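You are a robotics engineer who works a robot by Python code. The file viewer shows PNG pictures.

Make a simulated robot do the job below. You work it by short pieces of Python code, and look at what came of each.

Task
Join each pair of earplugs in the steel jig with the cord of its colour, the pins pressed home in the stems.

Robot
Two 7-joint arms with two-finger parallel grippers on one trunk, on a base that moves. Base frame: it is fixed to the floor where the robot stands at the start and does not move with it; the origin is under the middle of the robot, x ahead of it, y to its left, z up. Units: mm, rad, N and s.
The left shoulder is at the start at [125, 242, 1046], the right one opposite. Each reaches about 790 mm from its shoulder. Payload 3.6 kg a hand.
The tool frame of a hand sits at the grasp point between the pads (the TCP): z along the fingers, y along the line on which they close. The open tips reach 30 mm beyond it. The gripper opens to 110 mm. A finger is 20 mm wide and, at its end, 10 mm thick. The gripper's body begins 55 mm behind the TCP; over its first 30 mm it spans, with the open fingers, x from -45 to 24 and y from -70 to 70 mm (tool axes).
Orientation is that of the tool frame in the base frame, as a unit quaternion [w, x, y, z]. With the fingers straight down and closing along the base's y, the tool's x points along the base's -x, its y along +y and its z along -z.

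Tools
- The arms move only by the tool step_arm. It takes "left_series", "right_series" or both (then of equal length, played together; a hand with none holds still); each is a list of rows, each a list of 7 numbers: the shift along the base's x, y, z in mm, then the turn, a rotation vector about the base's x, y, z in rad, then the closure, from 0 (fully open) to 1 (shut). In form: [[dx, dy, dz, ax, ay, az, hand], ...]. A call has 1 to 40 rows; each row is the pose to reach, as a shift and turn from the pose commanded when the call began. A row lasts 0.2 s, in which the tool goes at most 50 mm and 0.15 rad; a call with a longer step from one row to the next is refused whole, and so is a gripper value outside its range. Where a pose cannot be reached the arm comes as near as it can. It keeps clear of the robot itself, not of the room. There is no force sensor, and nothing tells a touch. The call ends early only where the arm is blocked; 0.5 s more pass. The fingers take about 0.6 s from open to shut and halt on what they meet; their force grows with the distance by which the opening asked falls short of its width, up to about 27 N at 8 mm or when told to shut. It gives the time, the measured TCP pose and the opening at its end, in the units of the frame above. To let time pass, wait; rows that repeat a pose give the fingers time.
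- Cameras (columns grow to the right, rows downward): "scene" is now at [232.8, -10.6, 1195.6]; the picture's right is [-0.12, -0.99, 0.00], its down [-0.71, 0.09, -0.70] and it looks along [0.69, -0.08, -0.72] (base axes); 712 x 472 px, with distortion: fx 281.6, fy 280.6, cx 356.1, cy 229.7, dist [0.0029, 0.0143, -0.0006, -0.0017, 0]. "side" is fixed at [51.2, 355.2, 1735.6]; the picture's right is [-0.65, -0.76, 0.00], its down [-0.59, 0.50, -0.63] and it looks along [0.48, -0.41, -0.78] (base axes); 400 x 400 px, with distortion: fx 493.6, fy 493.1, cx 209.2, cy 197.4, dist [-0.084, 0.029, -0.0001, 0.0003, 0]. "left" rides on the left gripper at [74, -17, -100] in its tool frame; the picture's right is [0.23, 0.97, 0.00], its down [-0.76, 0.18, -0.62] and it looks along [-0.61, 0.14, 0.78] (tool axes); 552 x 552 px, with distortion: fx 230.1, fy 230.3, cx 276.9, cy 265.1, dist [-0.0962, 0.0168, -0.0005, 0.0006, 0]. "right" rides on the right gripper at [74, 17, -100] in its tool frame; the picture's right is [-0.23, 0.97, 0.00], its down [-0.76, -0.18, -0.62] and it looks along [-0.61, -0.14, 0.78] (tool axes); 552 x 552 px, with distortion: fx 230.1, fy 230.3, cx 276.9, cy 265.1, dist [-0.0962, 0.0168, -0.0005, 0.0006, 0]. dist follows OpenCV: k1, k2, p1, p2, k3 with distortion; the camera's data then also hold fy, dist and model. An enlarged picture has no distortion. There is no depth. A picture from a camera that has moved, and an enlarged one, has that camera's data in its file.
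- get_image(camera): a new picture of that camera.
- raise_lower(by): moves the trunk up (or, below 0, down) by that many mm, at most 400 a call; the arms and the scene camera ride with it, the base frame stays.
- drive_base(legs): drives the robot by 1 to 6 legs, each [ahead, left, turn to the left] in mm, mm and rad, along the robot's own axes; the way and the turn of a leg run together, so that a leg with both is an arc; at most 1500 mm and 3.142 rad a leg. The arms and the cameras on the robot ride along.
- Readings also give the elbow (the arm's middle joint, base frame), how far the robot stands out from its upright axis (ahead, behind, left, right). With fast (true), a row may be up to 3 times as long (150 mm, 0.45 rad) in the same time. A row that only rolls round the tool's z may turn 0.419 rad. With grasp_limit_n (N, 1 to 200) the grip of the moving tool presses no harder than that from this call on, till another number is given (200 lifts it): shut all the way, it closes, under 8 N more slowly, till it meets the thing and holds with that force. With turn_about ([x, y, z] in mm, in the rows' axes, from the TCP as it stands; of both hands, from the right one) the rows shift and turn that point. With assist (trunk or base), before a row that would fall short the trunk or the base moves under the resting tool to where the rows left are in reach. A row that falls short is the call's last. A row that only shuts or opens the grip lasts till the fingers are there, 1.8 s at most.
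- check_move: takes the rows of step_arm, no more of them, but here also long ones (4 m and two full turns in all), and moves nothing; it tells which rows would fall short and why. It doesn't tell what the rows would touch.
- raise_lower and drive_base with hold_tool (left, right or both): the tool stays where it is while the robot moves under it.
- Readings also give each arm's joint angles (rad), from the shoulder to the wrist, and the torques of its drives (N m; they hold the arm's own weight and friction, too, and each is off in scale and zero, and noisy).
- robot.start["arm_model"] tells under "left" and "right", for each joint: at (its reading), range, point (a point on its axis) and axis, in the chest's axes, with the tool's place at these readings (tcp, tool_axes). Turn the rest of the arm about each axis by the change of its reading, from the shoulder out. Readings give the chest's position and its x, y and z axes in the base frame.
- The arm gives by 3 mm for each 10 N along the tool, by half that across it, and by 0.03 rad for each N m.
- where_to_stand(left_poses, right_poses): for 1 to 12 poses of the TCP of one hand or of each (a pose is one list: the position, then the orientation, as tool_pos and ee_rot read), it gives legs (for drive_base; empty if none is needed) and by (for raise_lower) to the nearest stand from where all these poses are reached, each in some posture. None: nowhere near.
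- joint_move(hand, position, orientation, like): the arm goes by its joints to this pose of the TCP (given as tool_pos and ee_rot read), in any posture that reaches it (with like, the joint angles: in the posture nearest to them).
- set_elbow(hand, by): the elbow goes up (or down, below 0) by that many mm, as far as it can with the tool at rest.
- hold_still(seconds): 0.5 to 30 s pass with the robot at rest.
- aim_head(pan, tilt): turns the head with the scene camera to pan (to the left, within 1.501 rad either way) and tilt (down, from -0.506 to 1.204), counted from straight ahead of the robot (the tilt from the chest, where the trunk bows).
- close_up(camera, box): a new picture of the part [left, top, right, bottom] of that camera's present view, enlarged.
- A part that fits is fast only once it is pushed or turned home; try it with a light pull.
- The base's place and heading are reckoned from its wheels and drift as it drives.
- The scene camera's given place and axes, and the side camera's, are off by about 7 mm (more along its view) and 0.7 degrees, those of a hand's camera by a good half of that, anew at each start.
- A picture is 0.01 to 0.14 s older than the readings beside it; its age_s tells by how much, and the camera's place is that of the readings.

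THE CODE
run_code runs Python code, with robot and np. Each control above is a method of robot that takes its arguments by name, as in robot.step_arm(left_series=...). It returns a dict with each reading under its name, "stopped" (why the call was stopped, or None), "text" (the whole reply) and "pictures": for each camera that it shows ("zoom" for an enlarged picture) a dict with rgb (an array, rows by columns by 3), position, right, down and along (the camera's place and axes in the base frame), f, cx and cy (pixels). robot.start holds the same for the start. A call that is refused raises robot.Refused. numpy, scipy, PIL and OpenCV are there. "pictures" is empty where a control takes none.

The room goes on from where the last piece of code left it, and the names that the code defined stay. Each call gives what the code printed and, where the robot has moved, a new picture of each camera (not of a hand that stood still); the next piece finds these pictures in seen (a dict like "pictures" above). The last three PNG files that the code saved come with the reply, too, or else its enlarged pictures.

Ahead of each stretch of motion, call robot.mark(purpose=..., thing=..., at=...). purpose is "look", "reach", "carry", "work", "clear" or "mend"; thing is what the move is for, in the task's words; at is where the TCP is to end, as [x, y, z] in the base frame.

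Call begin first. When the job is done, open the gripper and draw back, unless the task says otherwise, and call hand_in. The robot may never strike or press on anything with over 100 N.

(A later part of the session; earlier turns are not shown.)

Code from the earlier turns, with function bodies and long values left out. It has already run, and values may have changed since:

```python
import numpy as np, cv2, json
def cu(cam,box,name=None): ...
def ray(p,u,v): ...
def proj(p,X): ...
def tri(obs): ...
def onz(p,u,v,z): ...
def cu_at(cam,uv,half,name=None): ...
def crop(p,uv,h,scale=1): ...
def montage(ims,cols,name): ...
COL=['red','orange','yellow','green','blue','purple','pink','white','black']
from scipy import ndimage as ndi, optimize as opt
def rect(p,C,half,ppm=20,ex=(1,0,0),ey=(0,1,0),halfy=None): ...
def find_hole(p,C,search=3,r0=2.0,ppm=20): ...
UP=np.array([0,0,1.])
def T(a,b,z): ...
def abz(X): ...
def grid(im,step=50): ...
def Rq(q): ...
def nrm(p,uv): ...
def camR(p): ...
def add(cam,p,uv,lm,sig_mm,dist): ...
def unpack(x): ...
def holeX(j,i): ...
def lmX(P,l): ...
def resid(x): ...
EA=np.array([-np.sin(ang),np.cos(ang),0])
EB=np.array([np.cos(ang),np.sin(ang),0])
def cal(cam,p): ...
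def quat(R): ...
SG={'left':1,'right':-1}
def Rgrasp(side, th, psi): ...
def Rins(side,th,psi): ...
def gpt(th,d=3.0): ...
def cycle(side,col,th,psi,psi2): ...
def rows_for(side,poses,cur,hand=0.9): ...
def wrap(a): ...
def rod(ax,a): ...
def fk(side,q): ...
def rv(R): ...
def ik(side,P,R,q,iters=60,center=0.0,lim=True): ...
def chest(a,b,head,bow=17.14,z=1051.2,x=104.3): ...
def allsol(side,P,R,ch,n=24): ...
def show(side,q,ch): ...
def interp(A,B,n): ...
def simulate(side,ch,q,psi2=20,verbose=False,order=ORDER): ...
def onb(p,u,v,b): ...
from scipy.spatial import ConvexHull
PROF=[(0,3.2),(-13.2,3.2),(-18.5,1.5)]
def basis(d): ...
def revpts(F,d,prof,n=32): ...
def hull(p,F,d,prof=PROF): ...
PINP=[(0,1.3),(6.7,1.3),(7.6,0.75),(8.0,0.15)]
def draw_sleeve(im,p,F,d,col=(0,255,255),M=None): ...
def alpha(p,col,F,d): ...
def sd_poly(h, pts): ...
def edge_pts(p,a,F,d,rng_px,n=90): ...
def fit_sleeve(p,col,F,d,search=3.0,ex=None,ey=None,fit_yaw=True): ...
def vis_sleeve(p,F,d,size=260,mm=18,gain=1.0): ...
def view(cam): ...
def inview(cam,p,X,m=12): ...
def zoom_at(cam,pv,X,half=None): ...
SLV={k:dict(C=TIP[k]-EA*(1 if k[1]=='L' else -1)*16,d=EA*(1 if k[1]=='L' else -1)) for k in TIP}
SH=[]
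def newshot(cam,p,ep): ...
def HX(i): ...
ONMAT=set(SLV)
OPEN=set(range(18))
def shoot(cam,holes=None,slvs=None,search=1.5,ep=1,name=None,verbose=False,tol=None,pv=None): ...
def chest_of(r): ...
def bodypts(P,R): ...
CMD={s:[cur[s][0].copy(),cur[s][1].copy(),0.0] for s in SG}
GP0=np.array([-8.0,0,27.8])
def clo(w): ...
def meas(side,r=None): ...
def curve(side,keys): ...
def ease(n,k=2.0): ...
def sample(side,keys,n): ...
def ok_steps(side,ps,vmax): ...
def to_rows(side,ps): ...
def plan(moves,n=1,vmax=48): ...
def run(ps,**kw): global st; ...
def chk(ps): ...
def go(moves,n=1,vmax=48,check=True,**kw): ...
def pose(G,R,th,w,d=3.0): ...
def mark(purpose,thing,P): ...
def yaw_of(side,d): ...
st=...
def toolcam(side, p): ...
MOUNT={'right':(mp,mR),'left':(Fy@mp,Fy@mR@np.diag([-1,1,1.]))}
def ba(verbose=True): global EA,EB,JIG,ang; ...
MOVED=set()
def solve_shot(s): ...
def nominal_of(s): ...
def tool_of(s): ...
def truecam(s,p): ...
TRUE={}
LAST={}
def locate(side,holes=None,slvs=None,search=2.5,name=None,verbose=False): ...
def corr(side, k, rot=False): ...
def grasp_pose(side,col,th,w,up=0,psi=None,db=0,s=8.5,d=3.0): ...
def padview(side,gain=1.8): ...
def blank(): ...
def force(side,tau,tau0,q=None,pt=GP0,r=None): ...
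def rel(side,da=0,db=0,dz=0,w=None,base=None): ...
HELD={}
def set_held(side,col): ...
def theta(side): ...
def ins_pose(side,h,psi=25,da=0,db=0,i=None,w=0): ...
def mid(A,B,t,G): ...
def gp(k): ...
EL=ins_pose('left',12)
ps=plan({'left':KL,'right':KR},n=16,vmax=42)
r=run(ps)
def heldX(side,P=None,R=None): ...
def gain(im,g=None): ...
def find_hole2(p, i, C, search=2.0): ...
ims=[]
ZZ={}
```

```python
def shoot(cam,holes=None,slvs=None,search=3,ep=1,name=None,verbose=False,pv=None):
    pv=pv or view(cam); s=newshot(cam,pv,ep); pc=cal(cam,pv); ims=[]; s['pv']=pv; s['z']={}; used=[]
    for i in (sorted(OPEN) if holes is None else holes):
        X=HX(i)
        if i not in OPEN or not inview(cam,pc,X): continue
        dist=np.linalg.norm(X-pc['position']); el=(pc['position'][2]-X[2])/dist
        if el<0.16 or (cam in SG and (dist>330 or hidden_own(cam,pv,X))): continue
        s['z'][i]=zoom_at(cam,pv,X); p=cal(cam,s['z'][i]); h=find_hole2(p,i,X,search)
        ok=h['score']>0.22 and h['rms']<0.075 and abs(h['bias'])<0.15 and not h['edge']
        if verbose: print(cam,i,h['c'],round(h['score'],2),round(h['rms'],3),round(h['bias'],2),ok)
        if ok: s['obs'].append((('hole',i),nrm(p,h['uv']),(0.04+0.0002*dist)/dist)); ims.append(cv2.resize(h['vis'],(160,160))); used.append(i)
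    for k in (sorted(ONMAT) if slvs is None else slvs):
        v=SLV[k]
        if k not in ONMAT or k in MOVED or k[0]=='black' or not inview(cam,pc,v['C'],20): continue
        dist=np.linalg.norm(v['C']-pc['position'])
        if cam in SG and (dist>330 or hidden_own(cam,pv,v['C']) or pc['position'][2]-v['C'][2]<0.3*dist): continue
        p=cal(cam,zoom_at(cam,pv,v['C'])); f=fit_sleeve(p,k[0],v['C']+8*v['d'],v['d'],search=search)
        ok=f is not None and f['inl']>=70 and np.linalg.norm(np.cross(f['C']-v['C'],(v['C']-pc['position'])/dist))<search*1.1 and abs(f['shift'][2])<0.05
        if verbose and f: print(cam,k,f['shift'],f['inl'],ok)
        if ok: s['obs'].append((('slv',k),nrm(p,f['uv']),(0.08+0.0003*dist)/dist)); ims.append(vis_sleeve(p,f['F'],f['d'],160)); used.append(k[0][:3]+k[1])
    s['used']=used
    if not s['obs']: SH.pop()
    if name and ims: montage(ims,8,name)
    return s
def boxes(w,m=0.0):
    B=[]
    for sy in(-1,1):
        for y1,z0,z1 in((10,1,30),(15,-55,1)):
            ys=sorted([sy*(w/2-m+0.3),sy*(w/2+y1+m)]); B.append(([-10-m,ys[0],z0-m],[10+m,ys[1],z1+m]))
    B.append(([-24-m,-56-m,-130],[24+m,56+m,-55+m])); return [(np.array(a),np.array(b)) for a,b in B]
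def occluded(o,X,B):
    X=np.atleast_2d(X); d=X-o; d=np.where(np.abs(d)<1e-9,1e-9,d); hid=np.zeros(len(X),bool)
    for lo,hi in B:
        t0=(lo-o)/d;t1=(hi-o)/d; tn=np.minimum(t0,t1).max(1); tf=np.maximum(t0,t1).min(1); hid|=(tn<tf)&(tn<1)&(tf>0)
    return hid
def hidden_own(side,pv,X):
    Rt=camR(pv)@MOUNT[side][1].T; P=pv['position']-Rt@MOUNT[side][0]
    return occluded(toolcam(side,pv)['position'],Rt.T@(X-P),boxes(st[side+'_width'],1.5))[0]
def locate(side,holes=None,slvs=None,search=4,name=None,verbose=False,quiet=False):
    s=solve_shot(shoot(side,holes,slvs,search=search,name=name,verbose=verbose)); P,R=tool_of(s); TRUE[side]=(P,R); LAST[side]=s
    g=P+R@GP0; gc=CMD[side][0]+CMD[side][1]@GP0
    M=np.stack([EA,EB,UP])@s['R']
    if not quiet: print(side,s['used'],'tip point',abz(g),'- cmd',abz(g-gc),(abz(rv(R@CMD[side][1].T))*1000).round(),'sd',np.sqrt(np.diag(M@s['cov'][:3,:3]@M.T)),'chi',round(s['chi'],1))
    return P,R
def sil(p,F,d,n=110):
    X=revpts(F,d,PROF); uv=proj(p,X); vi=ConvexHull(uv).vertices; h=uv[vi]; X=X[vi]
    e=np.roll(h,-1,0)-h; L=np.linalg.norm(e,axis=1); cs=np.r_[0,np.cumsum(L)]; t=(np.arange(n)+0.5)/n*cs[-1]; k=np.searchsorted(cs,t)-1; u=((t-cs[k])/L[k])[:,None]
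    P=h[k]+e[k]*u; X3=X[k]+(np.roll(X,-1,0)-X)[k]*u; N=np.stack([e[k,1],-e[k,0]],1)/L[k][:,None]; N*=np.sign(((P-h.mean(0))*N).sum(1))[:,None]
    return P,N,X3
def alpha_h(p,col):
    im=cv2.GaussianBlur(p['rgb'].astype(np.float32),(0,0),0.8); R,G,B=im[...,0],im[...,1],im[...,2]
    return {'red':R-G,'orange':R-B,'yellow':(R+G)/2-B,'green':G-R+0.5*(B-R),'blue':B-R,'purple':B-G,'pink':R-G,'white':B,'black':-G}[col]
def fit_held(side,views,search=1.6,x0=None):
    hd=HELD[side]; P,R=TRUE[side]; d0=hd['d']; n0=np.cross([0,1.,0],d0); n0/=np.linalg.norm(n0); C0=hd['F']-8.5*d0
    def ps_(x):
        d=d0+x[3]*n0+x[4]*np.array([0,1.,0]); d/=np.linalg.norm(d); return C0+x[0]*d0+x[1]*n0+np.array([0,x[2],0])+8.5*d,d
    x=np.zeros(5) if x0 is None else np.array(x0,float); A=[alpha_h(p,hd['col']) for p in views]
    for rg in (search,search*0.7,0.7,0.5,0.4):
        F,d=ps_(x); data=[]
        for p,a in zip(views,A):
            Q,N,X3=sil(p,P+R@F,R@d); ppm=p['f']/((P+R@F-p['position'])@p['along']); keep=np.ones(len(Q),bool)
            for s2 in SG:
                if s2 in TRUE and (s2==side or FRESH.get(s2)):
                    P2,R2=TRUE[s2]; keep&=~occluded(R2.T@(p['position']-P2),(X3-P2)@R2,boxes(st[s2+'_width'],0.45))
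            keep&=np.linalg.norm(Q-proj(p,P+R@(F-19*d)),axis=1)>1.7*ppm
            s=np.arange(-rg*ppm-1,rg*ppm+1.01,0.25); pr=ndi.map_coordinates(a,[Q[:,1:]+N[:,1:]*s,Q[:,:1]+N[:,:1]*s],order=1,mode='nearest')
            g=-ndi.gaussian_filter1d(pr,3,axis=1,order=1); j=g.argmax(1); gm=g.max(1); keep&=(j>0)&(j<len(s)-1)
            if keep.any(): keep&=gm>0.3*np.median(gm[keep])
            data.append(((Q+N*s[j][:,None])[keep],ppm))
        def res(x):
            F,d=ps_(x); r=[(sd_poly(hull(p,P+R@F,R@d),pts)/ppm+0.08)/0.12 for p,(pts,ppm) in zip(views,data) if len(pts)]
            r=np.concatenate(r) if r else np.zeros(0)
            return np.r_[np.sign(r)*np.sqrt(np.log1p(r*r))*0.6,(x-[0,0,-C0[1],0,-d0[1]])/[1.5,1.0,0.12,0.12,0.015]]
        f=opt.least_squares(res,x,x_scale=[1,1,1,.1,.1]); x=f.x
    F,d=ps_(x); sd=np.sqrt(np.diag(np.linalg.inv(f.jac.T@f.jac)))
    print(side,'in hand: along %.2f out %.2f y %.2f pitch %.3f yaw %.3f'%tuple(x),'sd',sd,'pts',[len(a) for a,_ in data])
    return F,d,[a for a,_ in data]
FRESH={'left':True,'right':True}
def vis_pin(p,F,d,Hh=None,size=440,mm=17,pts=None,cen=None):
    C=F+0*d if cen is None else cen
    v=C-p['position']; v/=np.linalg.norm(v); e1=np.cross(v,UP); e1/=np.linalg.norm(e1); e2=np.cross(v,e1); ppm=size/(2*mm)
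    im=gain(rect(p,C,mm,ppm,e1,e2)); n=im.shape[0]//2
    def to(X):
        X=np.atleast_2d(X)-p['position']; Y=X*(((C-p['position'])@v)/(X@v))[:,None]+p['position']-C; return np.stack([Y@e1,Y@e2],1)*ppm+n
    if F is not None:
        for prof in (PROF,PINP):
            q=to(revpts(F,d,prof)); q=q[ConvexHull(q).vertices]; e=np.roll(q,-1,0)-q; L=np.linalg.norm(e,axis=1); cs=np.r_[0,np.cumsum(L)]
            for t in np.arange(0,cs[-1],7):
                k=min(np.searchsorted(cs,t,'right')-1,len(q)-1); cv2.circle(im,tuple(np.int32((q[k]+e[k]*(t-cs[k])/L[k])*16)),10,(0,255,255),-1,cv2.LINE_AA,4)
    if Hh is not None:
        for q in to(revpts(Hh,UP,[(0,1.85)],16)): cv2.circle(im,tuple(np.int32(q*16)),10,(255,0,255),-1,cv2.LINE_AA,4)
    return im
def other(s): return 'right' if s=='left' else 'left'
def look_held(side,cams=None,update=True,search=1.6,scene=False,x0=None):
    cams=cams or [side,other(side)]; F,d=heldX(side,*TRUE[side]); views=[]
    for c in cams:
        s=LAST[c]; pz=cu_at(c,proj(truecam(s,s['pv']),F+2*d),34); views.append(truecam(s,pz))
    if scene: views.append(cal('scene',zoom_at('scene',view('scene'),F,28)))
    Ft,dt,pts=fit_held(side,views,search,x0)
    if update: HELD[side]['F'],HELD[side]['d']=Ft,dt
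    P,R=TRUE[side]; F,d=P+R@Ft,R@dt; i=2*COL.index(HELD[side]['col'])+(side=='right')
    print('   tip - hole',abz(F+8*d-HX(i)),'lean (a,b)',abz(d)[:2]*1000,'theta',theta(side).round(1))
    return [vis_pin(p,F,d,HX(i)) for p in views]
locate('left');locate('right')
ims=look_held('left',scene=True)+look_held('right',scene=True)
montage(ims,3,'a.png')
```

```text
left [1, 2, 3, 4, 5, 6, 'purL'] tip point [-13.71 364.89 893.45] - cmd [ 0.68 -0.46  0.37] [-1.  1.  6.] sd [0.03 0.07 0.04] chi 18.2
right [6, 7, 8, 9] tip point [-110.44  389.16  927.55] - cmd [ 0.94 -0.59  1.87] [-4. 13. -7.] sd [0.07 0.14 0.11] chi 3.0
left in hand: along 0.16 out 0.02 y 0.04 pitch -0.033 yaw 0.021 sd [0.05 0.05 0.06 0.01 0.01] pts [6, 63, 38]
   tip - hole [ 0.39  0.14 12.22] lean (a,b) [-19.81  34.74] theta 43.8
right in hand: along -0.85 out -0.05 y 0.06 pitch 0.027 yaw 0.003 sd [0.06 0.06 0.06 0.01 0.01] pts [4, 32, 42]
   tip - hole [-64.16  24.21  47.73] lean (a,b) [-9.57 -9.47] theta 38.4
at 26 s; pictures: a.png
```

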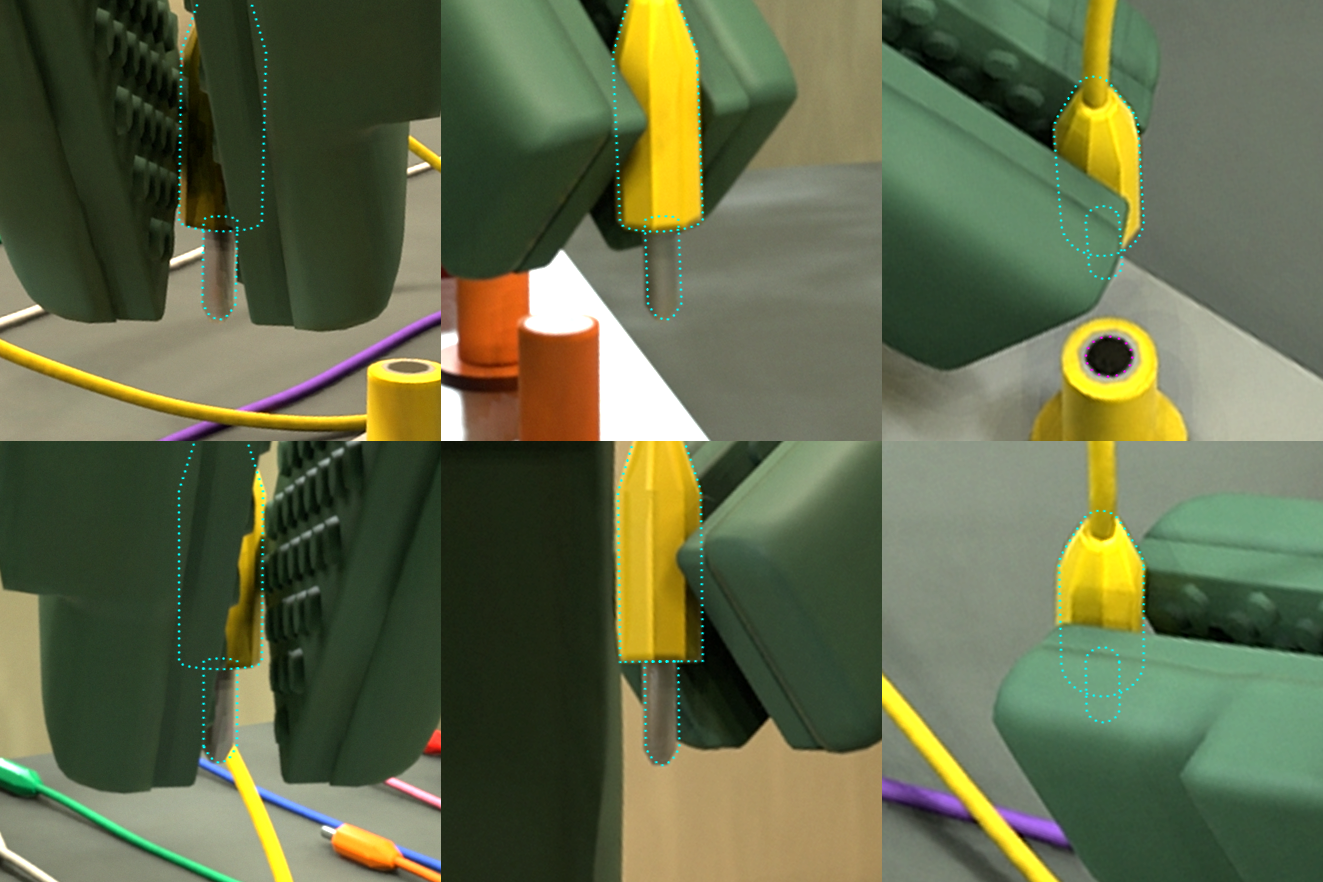

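```python
k=corr('left',ins_pose('left',1.5),rot=True)
mark('carry','left pin of the yellow cord',ins_pose('left',-8)[0])
r=go({'left':[k]},n=4); TAU={'left':np.array(r['left_joint torques'])}
def status(side,fit=True,scene=False):
    near=2*COL.index(HELD[side]['col'])+(side=='right')
    locate(side,[i for i in range(near-4,near+5) if 0<=i<18 and i!=near],[]); 
    if fit:
        o=other(side); locate(o,[i for i in range(near-3,near+7) if 0<=i<18 and i!=near] if o=='right' else [i for i in range(near-6,near+4) if 0<=i<18 and i!=near],[])
        return look_held(side,scene=scene,search=1.0)
ims=status('left'); montage(ims,3,'a.png')
```

```text
left t 26.6 err [-1.64  0.48 -0.79] [-1.  3. -3.] w 5.1 q [ 0.91  1.25 -1.24  2.27  1.46 -0.69 -0.05]
left [1, 2, 3] tip point [-15.46 366.12 882.1 ] - cmd [-0.34  0.32 -0.25] [-1.  2.  1.] sd [0.04 0.1  0.07] chi 2.3
right [5, 6, 7, 8, 9] tip point [-110.67  389.14  927.21] - cmd [ 0.71 -0.61  1.53] [-4. 12. -7.] sd [0.06 0.14 0.11] chi 5.6
left in hand: along -0.28 out -0.03 y 0.06 pitch -0.025 yaw -0.019 sd [0.08 0.14 0.11 0.02 0.01] pts [6, 64]
   tip - hole [-1.49  0.74  1.17] lean (a,b) [-28.97  -6.67] theta 45.2
at 27 s; pictures: scene, left, side, a.png
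```

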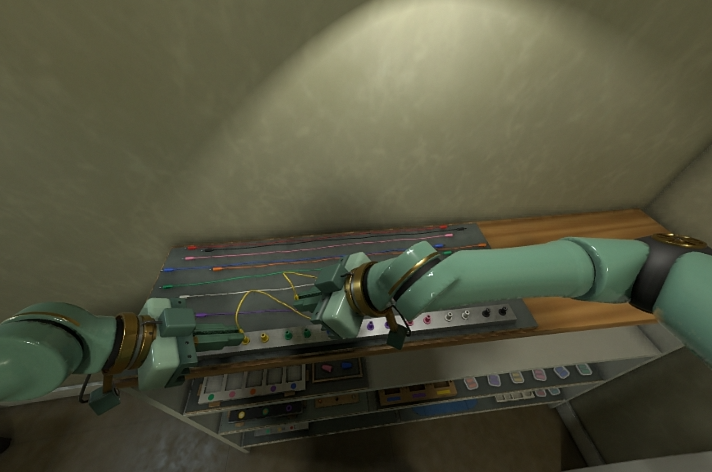

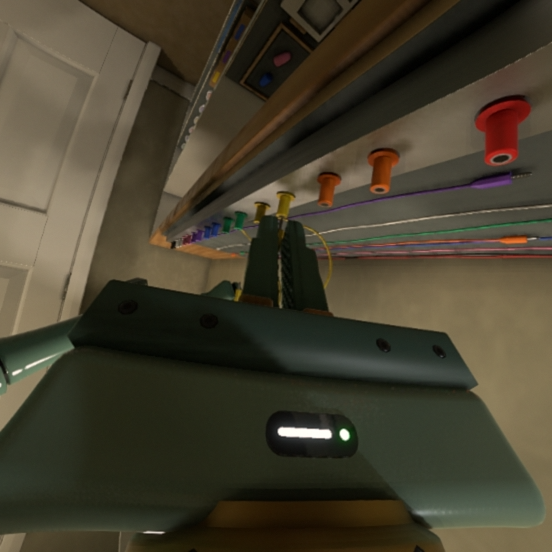

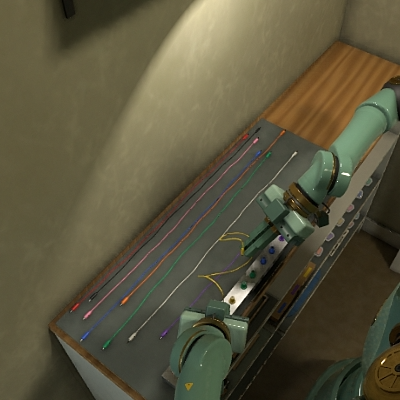

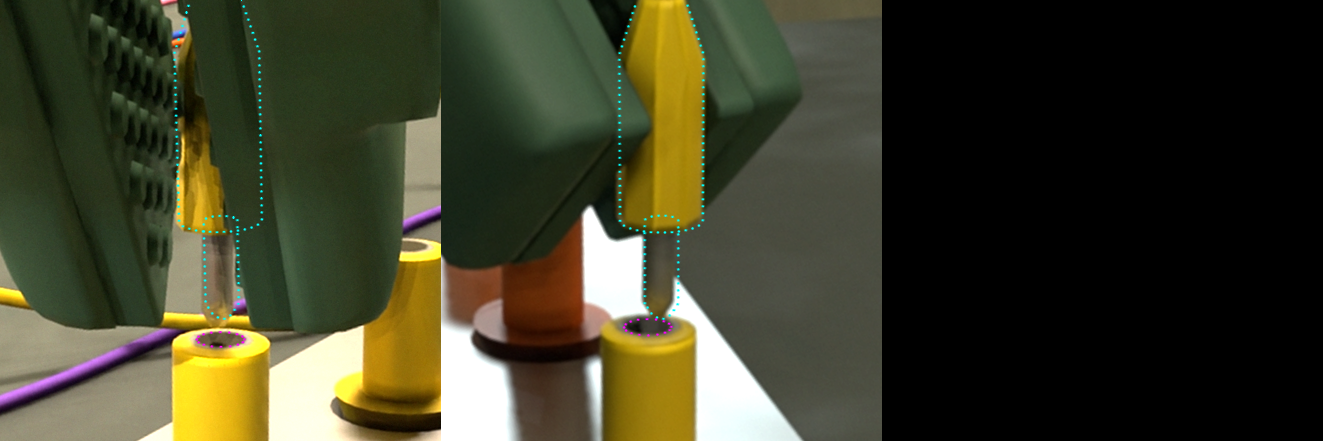

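```python
def hid_all(p,X,side,m=0.45):
    h=np.zeros(len(X),bool)
    for s2 in SG:
        if s2 in TRUE and (s2==side or FRESH.get(s2)):
            P2,R2=TRUE[s2]; h|=occluded(R2.T@(p['position']-P2),(X-P2)@R2,boxes(st[s2+'_width'],m))
    return h
def pin_lat(p,F,d,side,rg=1.0,s0=1.5,s1=6.2):
    # sideways place of the pin's shank in picture p; returns a point on the plane through the camera that holds the pin's axis
    M=F+d*(s0+s1)/2; v=M-p['position']; v/=np.linalg.norm(v); e=np.cross(v,d); 
    if np.linalg.norm(e)<0.6: return None
    e/=np.linalg.norm(e); ppm=20; im=rect(p,M,rg+2.2,ppm,e,d,halfy=(s1-s0)/2).astype(np.float32); n=im.shape[1]//2; m=im.shape[0]//2
    lg=np.log(im+15); g=np.sqrt((ndi.gaussian_filter(lg,(3,1.6,0),order=(0,1,0))**2).sum(2)); g=np.sqrt(g+0.002)
    ss=np.arange(-m,m+1)/ppm; offs=np.arange(-int(rg*ppm),int(rg*ppm)+1); sc=np.zeros(len(offs)); ns=0
    for sg in(-1,1):
        vis=~hid_all(p,M+ss[:,None]*d+sg*1.3*e,side,0.3)
        if vis.mean()>0.3: sc+=g[vis].mean(0)[n+offs+sg*PINW]; ns+=1
    if ns==0: return None
    sc=sc-0.01*(offs/ppm)**2; j=sc.argmax()
    if j in(0,len(offs)-1): return None
    o=offs[j]+0.5*(sc[j-1]-sc[j+1])/(sc[j-1]-2*sc[j]+sc[j+1])
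    return dict(X=M+e*o/ppm,e=e,s=(s0+s1)/2,off=o/ppm,sides=ns,q=(sc[j]-np.median(sc))/ns)
PINW=25
def fit_held(side,views,search=1.6,x0=None,pin=True):
    hd=HELD[side]; P,R=TRUE[side]; d0=hd['d']; n0=np.cross([0,1.,0],d0); n0/=np.linalg.norm(n0); C0=hd['F']-8.5*d0
    def ps_(x):
        d=d0+x[3]*n0+x[4]*np.array([0,1.,0]); d/=np.linalg.norm(d); return C0+x[0]*d0+x[1]*n0+np.array([0,x[2],0])+8.5*d,d
    x=np.zeros(5) if x0 is None else np.array(x0,float); A=[alpha_h(p,hd['col']) for p in views]
    for it,rg in enumerate((search,search*0.7,0.7,0.5,0.4)):
        F,d=ps_(x); data=[]; pins=[]
        for p,a in zip(views,A):
            Q,N,X3=sil(p,P+R@F,R@d); ppm=p['f']/((P+R@F-p['position'])@p['along']); keep=~hid_all(p,X3,side)
            keep&=np.linalg.norm(Q-proj(p,P+R@(F-19*d)),axis=1)>1.7*ppm
            s=np.arange(-rg*ppm-1,rg*ppm+1.01,0.25); pr=ndi.map_coordinates(a,[Q[:,1:]+N[:,1:]*s,Q[:,:1]+N[:,:1]*s],order=1,mode='nearest')
            g=-ndi.gaussian_filter1d(pr,3,axis=1,order=1); j=g.argmax(1); gm=g.max(1); keep&=(j>0)&(j<len(s)-1)
            if keep.any(): keep&=gm>0.3*np.median(gm[keep])
            data.append(((Q+N*s[j][:,None])[keep],ppm))
            pins.append(pin_lat(p,P+R@F,R@d,side,0.8) if pin and it>=2 else None)
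        def res(x):
            F,d=ps_(x); r=[(sd_poly(hull(p,P+R@F,R@d),pts)/ppm+0.08)/0.15 for p,(pts,ppm) in zip(views,data) if len(pts)]
            r=np.concatenate(r) if r else np.zeros(0)
            rp=[((P+R@(F+q['s']*d)-q['X'])@q['e'])/(0.06 if q['sides']==2 else 0.15) for q in pins if q]
            return np.r_[np.sign(r)*np.sqrt(np.log1p(r*r))*0.5,rp,(x-[0,0,-C0[1],0,-d0[1]])/[1.5,0.6,0.12,0.08,0.012]]
        f=opt.least_squares(res,x,x_scale=[1,1,1,.1,.1]); x=f.x
    F,d=ps_(x); sd=np.sqrt(np.diag(np.linalg.inv(f.jac.T@f.jac)))
    print(side,'in hand: along %.2f out %.2f y %.2f pitch %.3f yaw %.3f'%tuple(x),'pts',[len(a) for a,_ in data],'pin',[(round(q['off'],2),q['sides'],round(float(q['q']),2)) if q else None for q in pins])
    return F,d,[a for a,_ in data]
def look_held(side,cams=None,update=True,search=1.6,scene=False,x0=None,pin=True,mm=14):
    cams=cams or [side,other(side)]; F,d=heldX(side,*TRUE[side]); views=[]
    for c in cams:
        s=LAST[c]; pz=cu_at(c,proj(truecam(s,s['pv']),F+2*d),34); views.append(truecam(s,pz))
    if scene: views.append(cal('scene',zoom_at('scene',view('scene'),F,28)))
    Ft,dt,pts=fit_held(side,views,search,x0,pin)
    if update: HELD[side]['F'],HELD[side]['d']=Ft,dt
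    P,R=TRUE[side]; F,d=P+R@Ft,R@dt; i=2*COL.index(HELD[side]['col'])+(side=='right')
    print('   tip - hole',abz(F+8*d-HX(i)),'lean (a,b)',(abz(d)[:2]*1000).round(),'theta',theta(side).round(1))
    return [vis_pin(p,F,d,HX(i),mm=mm) for p in views]
ims=look_held('left',scene=True,search=1.0); montage(ims,3,'a.png')
```

```text
left in hand: along 0.04 out 0.01 y -0.03 pitch 0.030 yaw 0.012 pts [6, 64, 37] pin [(np.float64(0.08), 1, 0.18), (np.float64(0.01), 2, 0.24), None]
   tip - hole [-0.96  0.67  1.13] lean (a,b) [ 3. -9.] theta 43.4
at 27 s; pictures: a.png
```

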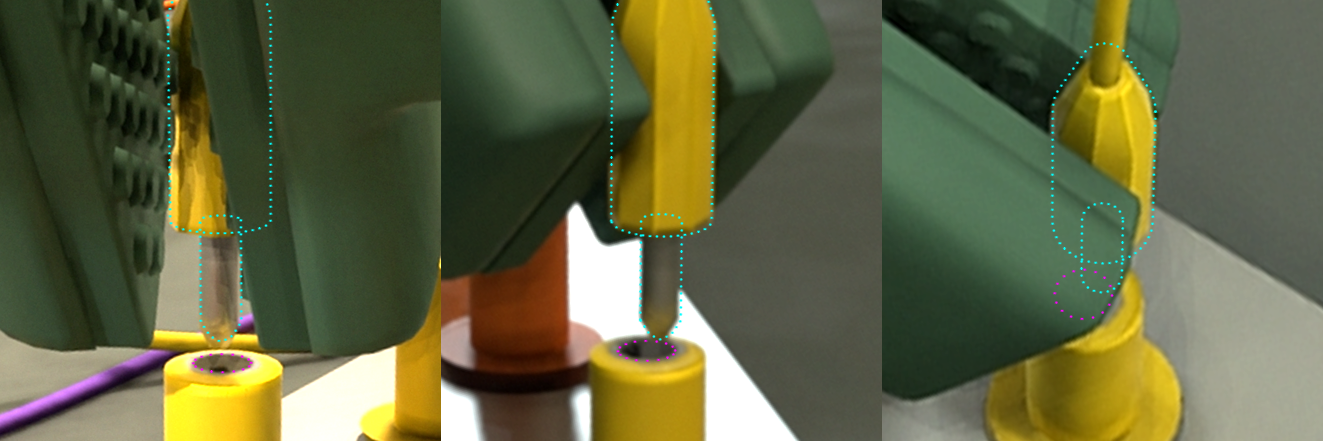

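```python
mark('work','left pin of the yellow cord into its stem',ins_pose('left',-8)[0])
a=rel('left',0.9,-0.65,0); b=rel('left',0.9,-0.65,-1.2); c=rel('left',0.9,-0.65,-3.5)
r=run({'left':[a,b,c]}); print(force('left',r['left_joint torques'],TAU['left']))
ims=status('left'); montage(ims,3,'a.png')
```

```text
left t 27.5 err [-1.26 -0.95 -0.49] [-2. -1.  1.] w 5.1 q [ 0.9   1.26 -1.24  2.27  1.46 -0.68 -0.06]
(array([-0.48,  1.23,  2.68]), array([ 0.27, -0.29,  0.13, -0.19,  0.1 , -0.05,  0.02]))
left [1, 2, 3] tip point [-14.5  365.32 879.64] - cmd [-0.27  0.17  0.79] [-5. -0.  3.] sd [0.04 0.1  0.07] chi 12.2
right [5, 6, 7, 8, 9] tip point [-110.75  389.17  927.16] - cmd [ 0.63 -0.58  1.48] [-4. 12. -7.] sd [0.06 0.14 0.12] chi 5.5
left in hand: along 0.11 out 0.17 y 0.05 pitch -0.006 yaw -0.006 pts [6, 62] pin [(np.float64(0.08), 1, 0.19), (np.float64(0.02), 2, 0.34)]
   tip - hole [ 0.02 -0.14 -1.44] lean (a,b) [-6. -8.] theta 43.8
at 28 s; pictures: scene, side, a.png
```

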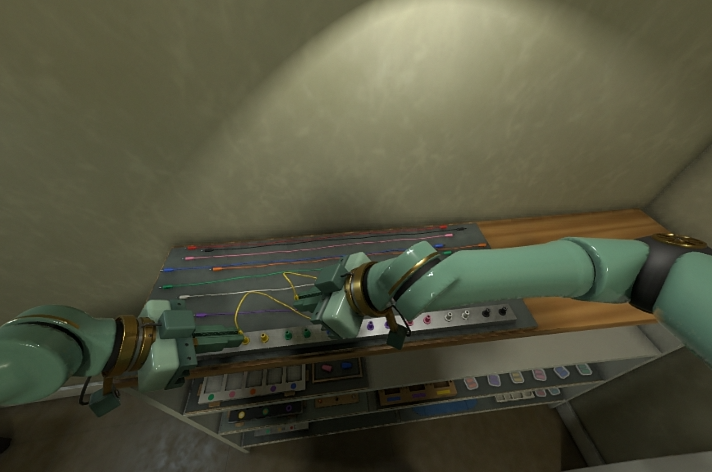

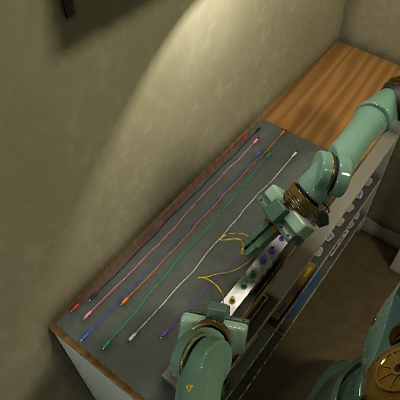

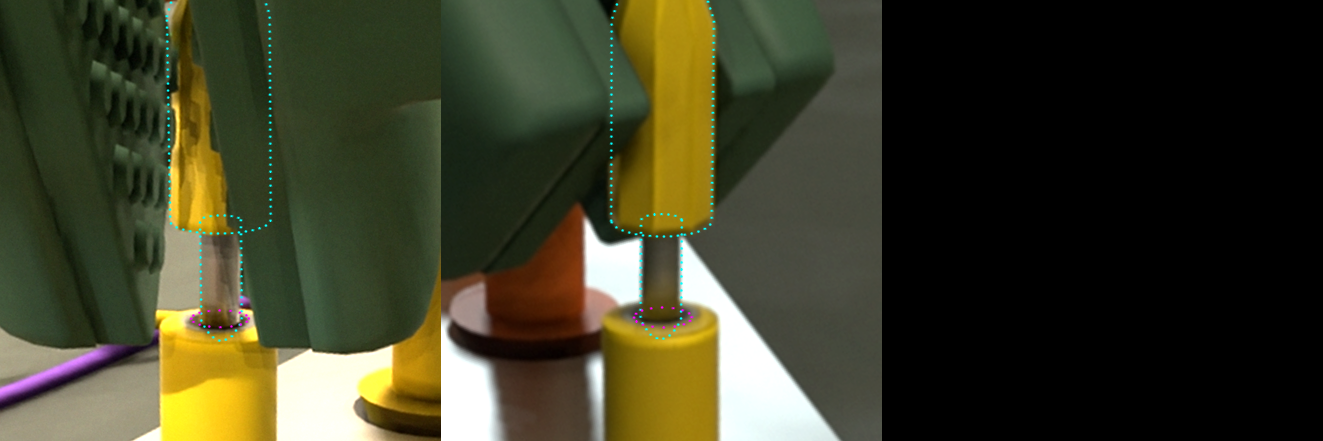

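```python
r=run({'left':[rel('left',0,0,-z) for z in(1.3,2.7,4)]}); print(force('left',r['left_joint torques'],TAU['left']))
ims=status('left'); montage(ims,3,'a.png')
```

```text
left t 28.5 err [-1.26 -0.95  0.11] [-7. -3. -1.] w 5.1 q [ 0.9   1.25 -1.24  2.26  1.45 -0.67 -0.07]
(array([ 0.77, -0.78,  7.36]), array([ 1.02, -0.48, -0.  , -0.22,  0.12, -0.09, -0.04]))
left [1, 2, 3, 6] tip point [-14.55 365.35 877.18] - cmd [-0.32  0.2   2.33] [-7. -4.  3.] sd [0.03 0.09 0.05] chi 5.8
right [6, 7, 8, 9] tip point [-110.76  388.9   927.21] - cmd [ 0.62 -0.85  1.53] [-4. 12. -7.] sd [0.07 0.14 0.12] chi 5.6
left in hand: along 0.08 out 0.11 y -0.05 pitch 0.004 yaw 0.002 pts [6, 61] pin [(np.float64(0.1), 1, 0.14), (np.float64(0.02), 2, 0.17)]
   tip - hole [ 0.05 -0.17 -3.98] lean (a,b) [-6. -6.] theta 43.6
at 29 s; pictures: scene, side, a.png
```

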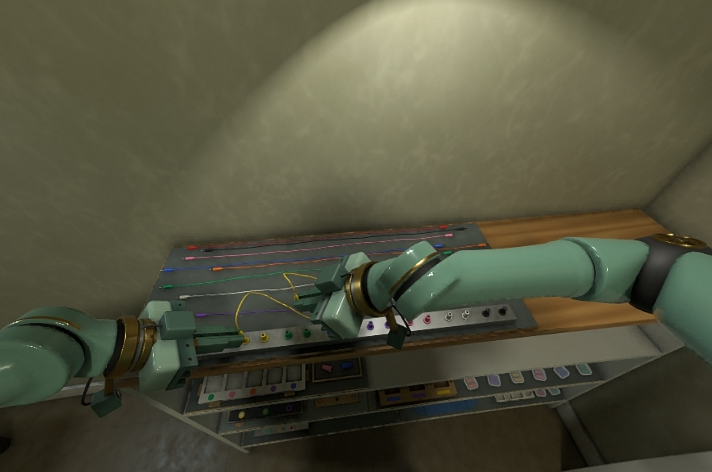

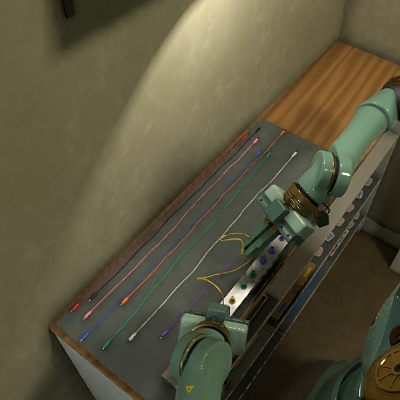

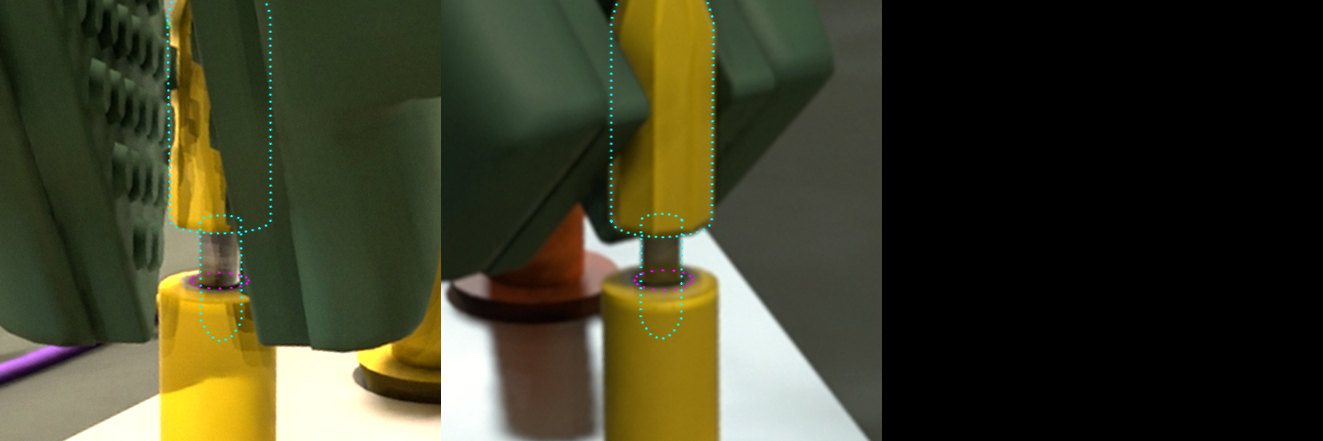

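```python
r=run({'left':[rel('left',0,0,-z) for z in(1.5,3,4.5,6)]}); print(force('left',r['left_joint torques'],TAU['left']))
def status2(side):
    near=2*COL.index(HELD[side]['col'])+(side=='right'); o=other(side)
    locate(side,[i for i in range(near-4,near+5) if 0<=i<18 and i!=near],[]); locate(o,[i for i in range(near-6,near+7) if 0<=i<18 and i!=near],[],quiet=True)
    F,d=heldX(side,*TRUE[side]); print('   tip - hole',abz(F+8*d-HX(near))); ims=[]
    for c in (side,o):
        s=LAST[c]; p=truecam(s,cu_at(c,proj(truecam(s,s['pv']),F),34)); ims.append(vis_pin(p,F,d,HX(near),mm=14))
    return ims
ims=status2('left'); montage(ims,2,'a.png')
```

```text
left t 29.6 err [-1.44  0.34  2.61] [-7. -6. -2.] w 5.1 q [ 0.88  1.25 -1.24  2.25  1.44 -0.65 -0.09]
(array([ 0.79, -0.06,  9.89]), array([ 0.1 , -0.19,  0.12, -0.17,  0.08, -0.03, -0.02]))
left [1, 2, 3] tip point [-14.92 365.37 872.21] - cmd [-0.69  0.22  3.36] [-8. -5.  1.] sd [0.04 0.1  0.07] chi 8.0
   tip - hole [-0.35 -0.14 -8.96]
at 30 s; pictures: scene, left, side, a.png
```

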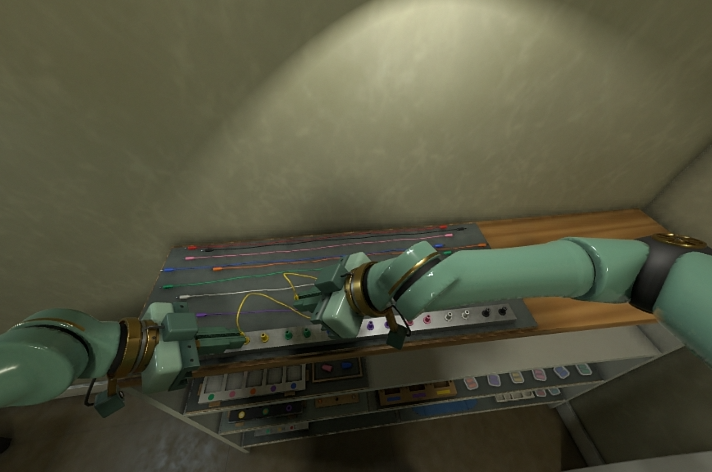

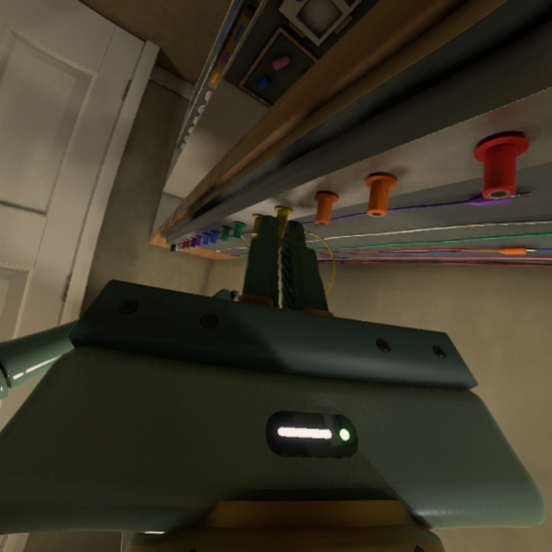

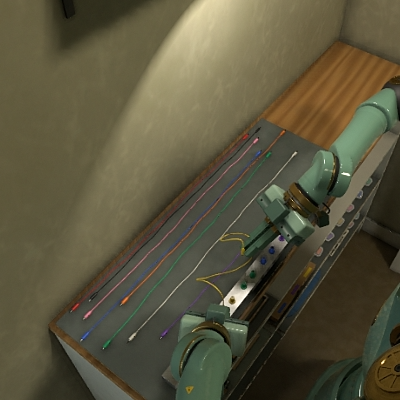

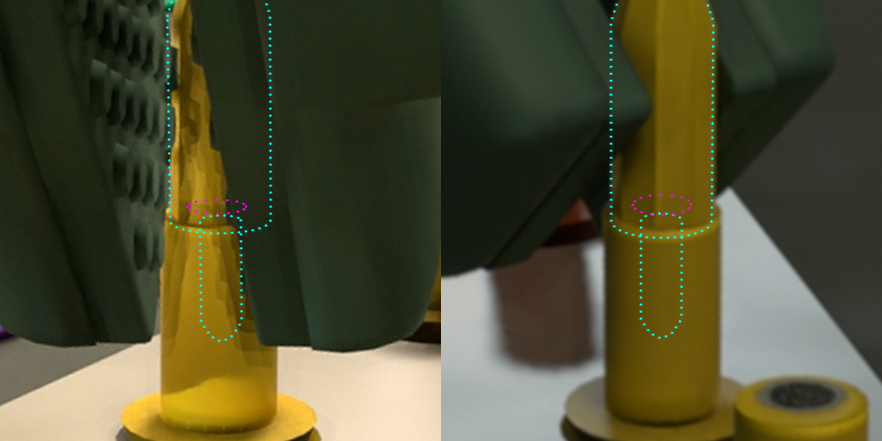

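```python
r=run({'left':[rel('left',0,0,-z) for z in(0.8,1.6)]}); print(force('left',r['left_joint torques'],TAU['left']))
ims=status2('left'); montage(ims,2,'a.png')
```

```text
left t 30.0 err [-1.28  0.07  4.11] [-7. -9. -0.] w 5.1 q [ 0.88  1.25 -1.24  2.25  1.44 -0.65 -0.09]
(array([-0.62,  1.11, 10.63]), array([ 0.02, -0.17,  0.12, -0.03,  0.03, -0.03,  0.  ]))
left [1, 2, 3] tip point [-14.82 365.16 872.19] - cmd [-0.59  0.01  4.94] [-11.  -9.   0.] sd [0.04 0.1  0.07] chi 5.2
   tip - hole [-0.31 -0.29 -8.98]
at 30 s; pictures: scene, side, a.png
```

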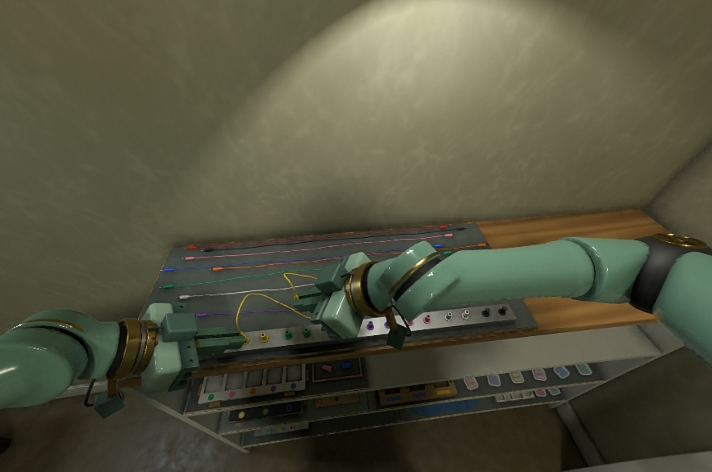

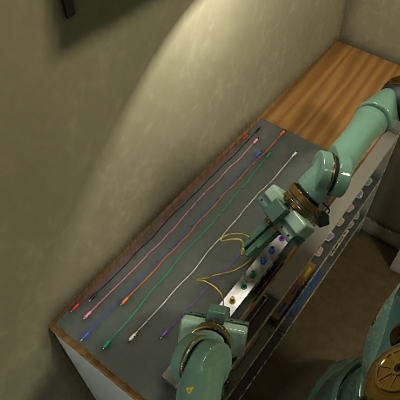

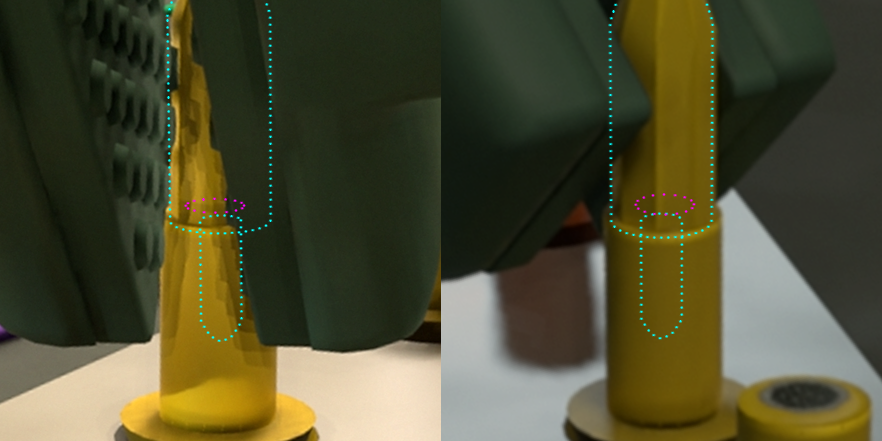

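```python
mark('work','light pull on the left pin of the yellow cord',ins_pose('left',-8)[0])
r=run({'left':[rel('left',-0.2,0,z) for z in(2.5,5,6.7)]}); print(force('left',r['left_joint torques'],TAU['left']))
ims=status2('left'); montage(ims,2,'a.png')
```

```text
left t 30.8 err [-1.3   0.13 -2.09] [-0.  3.  2.] w 5.1 q [ 0.89  1.25 -1.24  2.26  1.44 -0.67 -0.06]
(array([-3.13,  3.61, -4.41]), array([ 0.93, -0.6 ,  0.11, -0.17,  0.11, -0.11, -0.  ]))
left [1, 2, 3] tip point [-14.86 365.06 872.19] - cmd [-0.43 -0.09 -1.76] [-1.  4.  2.] sd [0.04 0.1  0.07] chi 12.7
   tip - hole [-0.13 -0.56 -8.96]
at 31 s; pictures: scene, side, a.png
```

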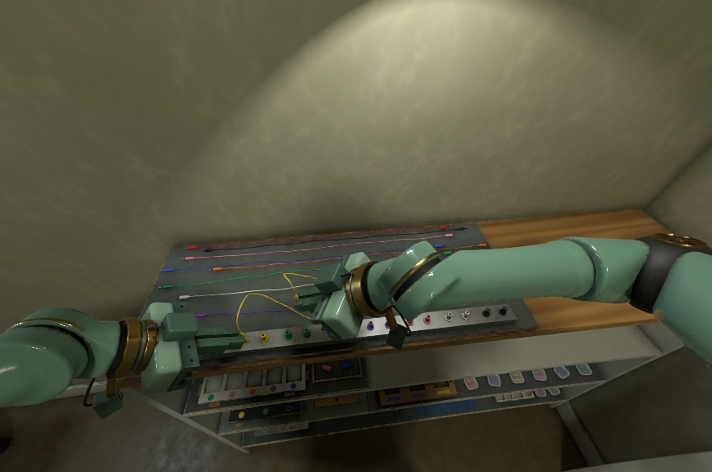

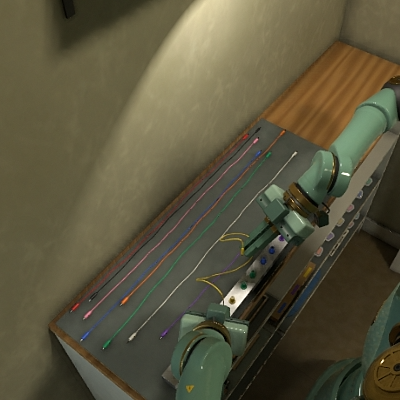

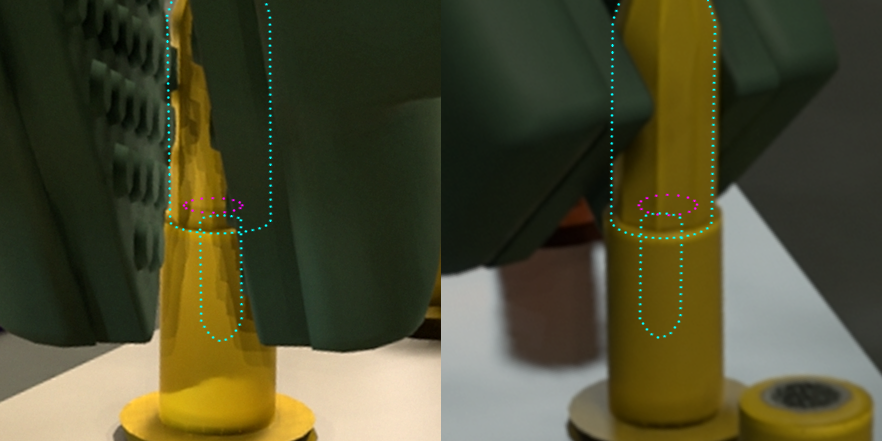

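```python
OPEN.discard(4)
def hdir(side,psi=25): return SG[side]*EA*np.cos(np.radians(psi))-EB*np.sin(np.radians(psi))
def shift(k,v,w=None): return (k[0]+np.array(v),k[1],k[2] if w is None else clo(w))
n0=rel('left',0,0,-1.7); o=shift(n0,[0,0,0],14)
mark('clear','left end of the yellow cord',n0[0]+T(70,10,40))
pre=[n0,o]; CMD0=CMD['left']; CMD['left']=list(o)
K=[shift(o,hdir('left')*14+UP*7),shift(o,T(70,5,40))]
E=ins_pose('right',4); Ec=corr('right',E,rot=True)
KR=[shift(Ec,T(-12,5,16)),Ec]
ps=plan({'left':K,'right':KR},n=7); CMD['left']=CMD0
ps={'left':pre+ps['left'],'right':[tuple(CMD['right'])]*2+ps['right']}
print(chk(ps)); r=run(ps); TAU['right']=np.array(r['right_joint torques'])
ims=status('right'); montage(ims,3,'a.png')
```

```text
every row is in reach
left t 34.0 err [-0.63  0.59 -1.09] [-0.  2. -1.] w 14.0 q [ 0.93  1.46 -1.17  2.22  1.94 -0.7  -0.49]
right t 34.0 err [-1.34 -3.34  1.15] [-0.  6. -5.] w 4.5 q [ 1.12  0.36 -1.55  2.06  0.74 -1.06  0.98]
right [6, 7, 8] tip point [-47.17 363.02 884.43] - cmd [-0.11 -2.13  2.  ] [-1.  7. -6.] sd [0.04 0.1  0.06] chi 15.6
left [0, 1, 2, 3] tip point [ 55.69 371.2  912.81] - cmd [0.12 1.05 0.56] [-0.  3.  2.] sd [0.09 0.15 0.12] chi 4.8
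right in hand: along 0.03 out -0.26 y -0.04 pitch -0.008 yaw 0.002 pts [4, 77] pin [(np.float64(0.04), 1, 0.09), (np.float64(-0.03), 2, 0.13)]
   tip - hole [-0.46 -1.63  4.57] lean (a,b) [ 3. -0.] theta 38.8
at 34 s; pictures: scene, right, left, side, a.png
```

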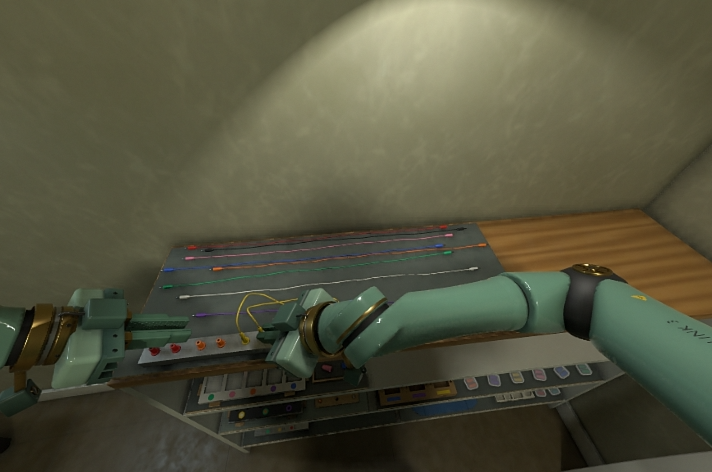

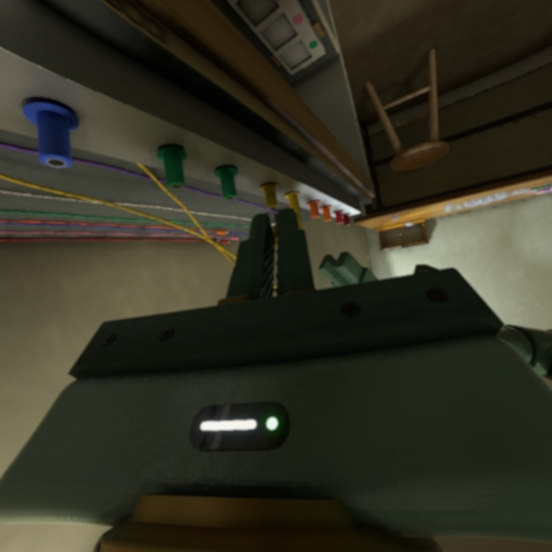

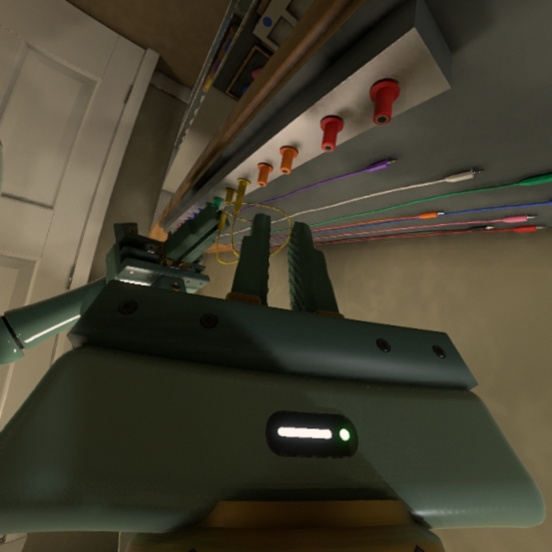

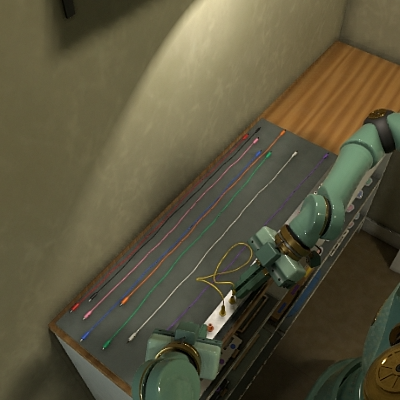

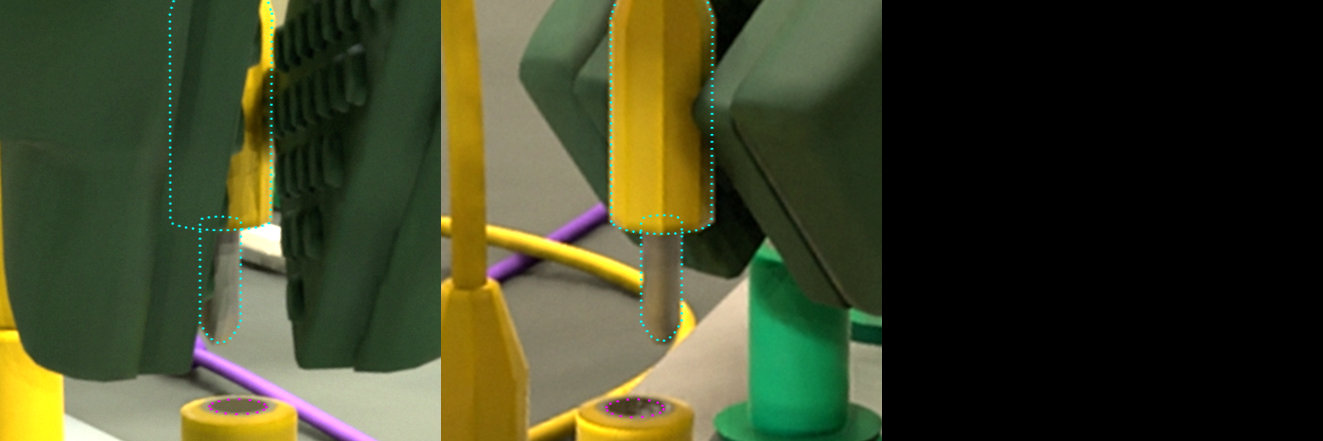

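```python
def holeof(side): return 2*COL.index(HELD[side]['col'])+(side=='right')
def tiperr(side):
    F,d=heldX(side,*TRUE[side]); return abz(F+8*d-HX(holeof(side)))
def approach(side,h=0.6,turn=True):
    k=corr(side,ins_pose(side,h,psi=PSI[side]),rot=True)
    if not turn: e=tiperr(side); k=rel(side,-e[0],-e[1],h-e[2])
    dz=(gp(k)-gp(CMD[side]))[2]
    return go({side:[shift(k,UP*max(0.0,-dz*0.35)),k]},n=3,check=False)
PSI={'left':25,'right':25}
mark('work','right pin of the yellow cord into its stem',ins_pose('right',-8)[0])
r=approach('right',turn=False); TAU['right']=np.array(r['right_joint torques'])
ims=status('right'); montage(ims,3,'a.png')
```

```text
right t 35.0 err [-2.   -1.23  0.72] [-3.  8. -4.] w 4.5 q [ 1.12  0.36 -1.55  2.05  0.74 -1.05  0.97]
right [6, 7, 8] tip point [-46.93 366.16 880.98] - cmd [-0.33 -0.63  2.53] [-2.  7. -7.] sd [0.04 0.1  0.06] chi 9.8
left [0, 1, 2, 3] tip point [ 55.7  371.23 912.75] - cmd [0.12 1.08 0.5 ] [-0.  2.  2.] sd [0.09 0.15 0.12] chi 4.7
right in hand: along 0.03 out 0.05 y 0.01 pitch -0.000 yaw -0.000 pts [4, 77] pin [(np.float64(0.04), 1, 0.1), (np.float64(-0.03), 2, 0.12)]
   tip - hole [-0.28  1.48  1.1 ] lean (a,b) [2. 1.] theta 38.8
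at 35 s; pictures: scene, right, side, a.png
```

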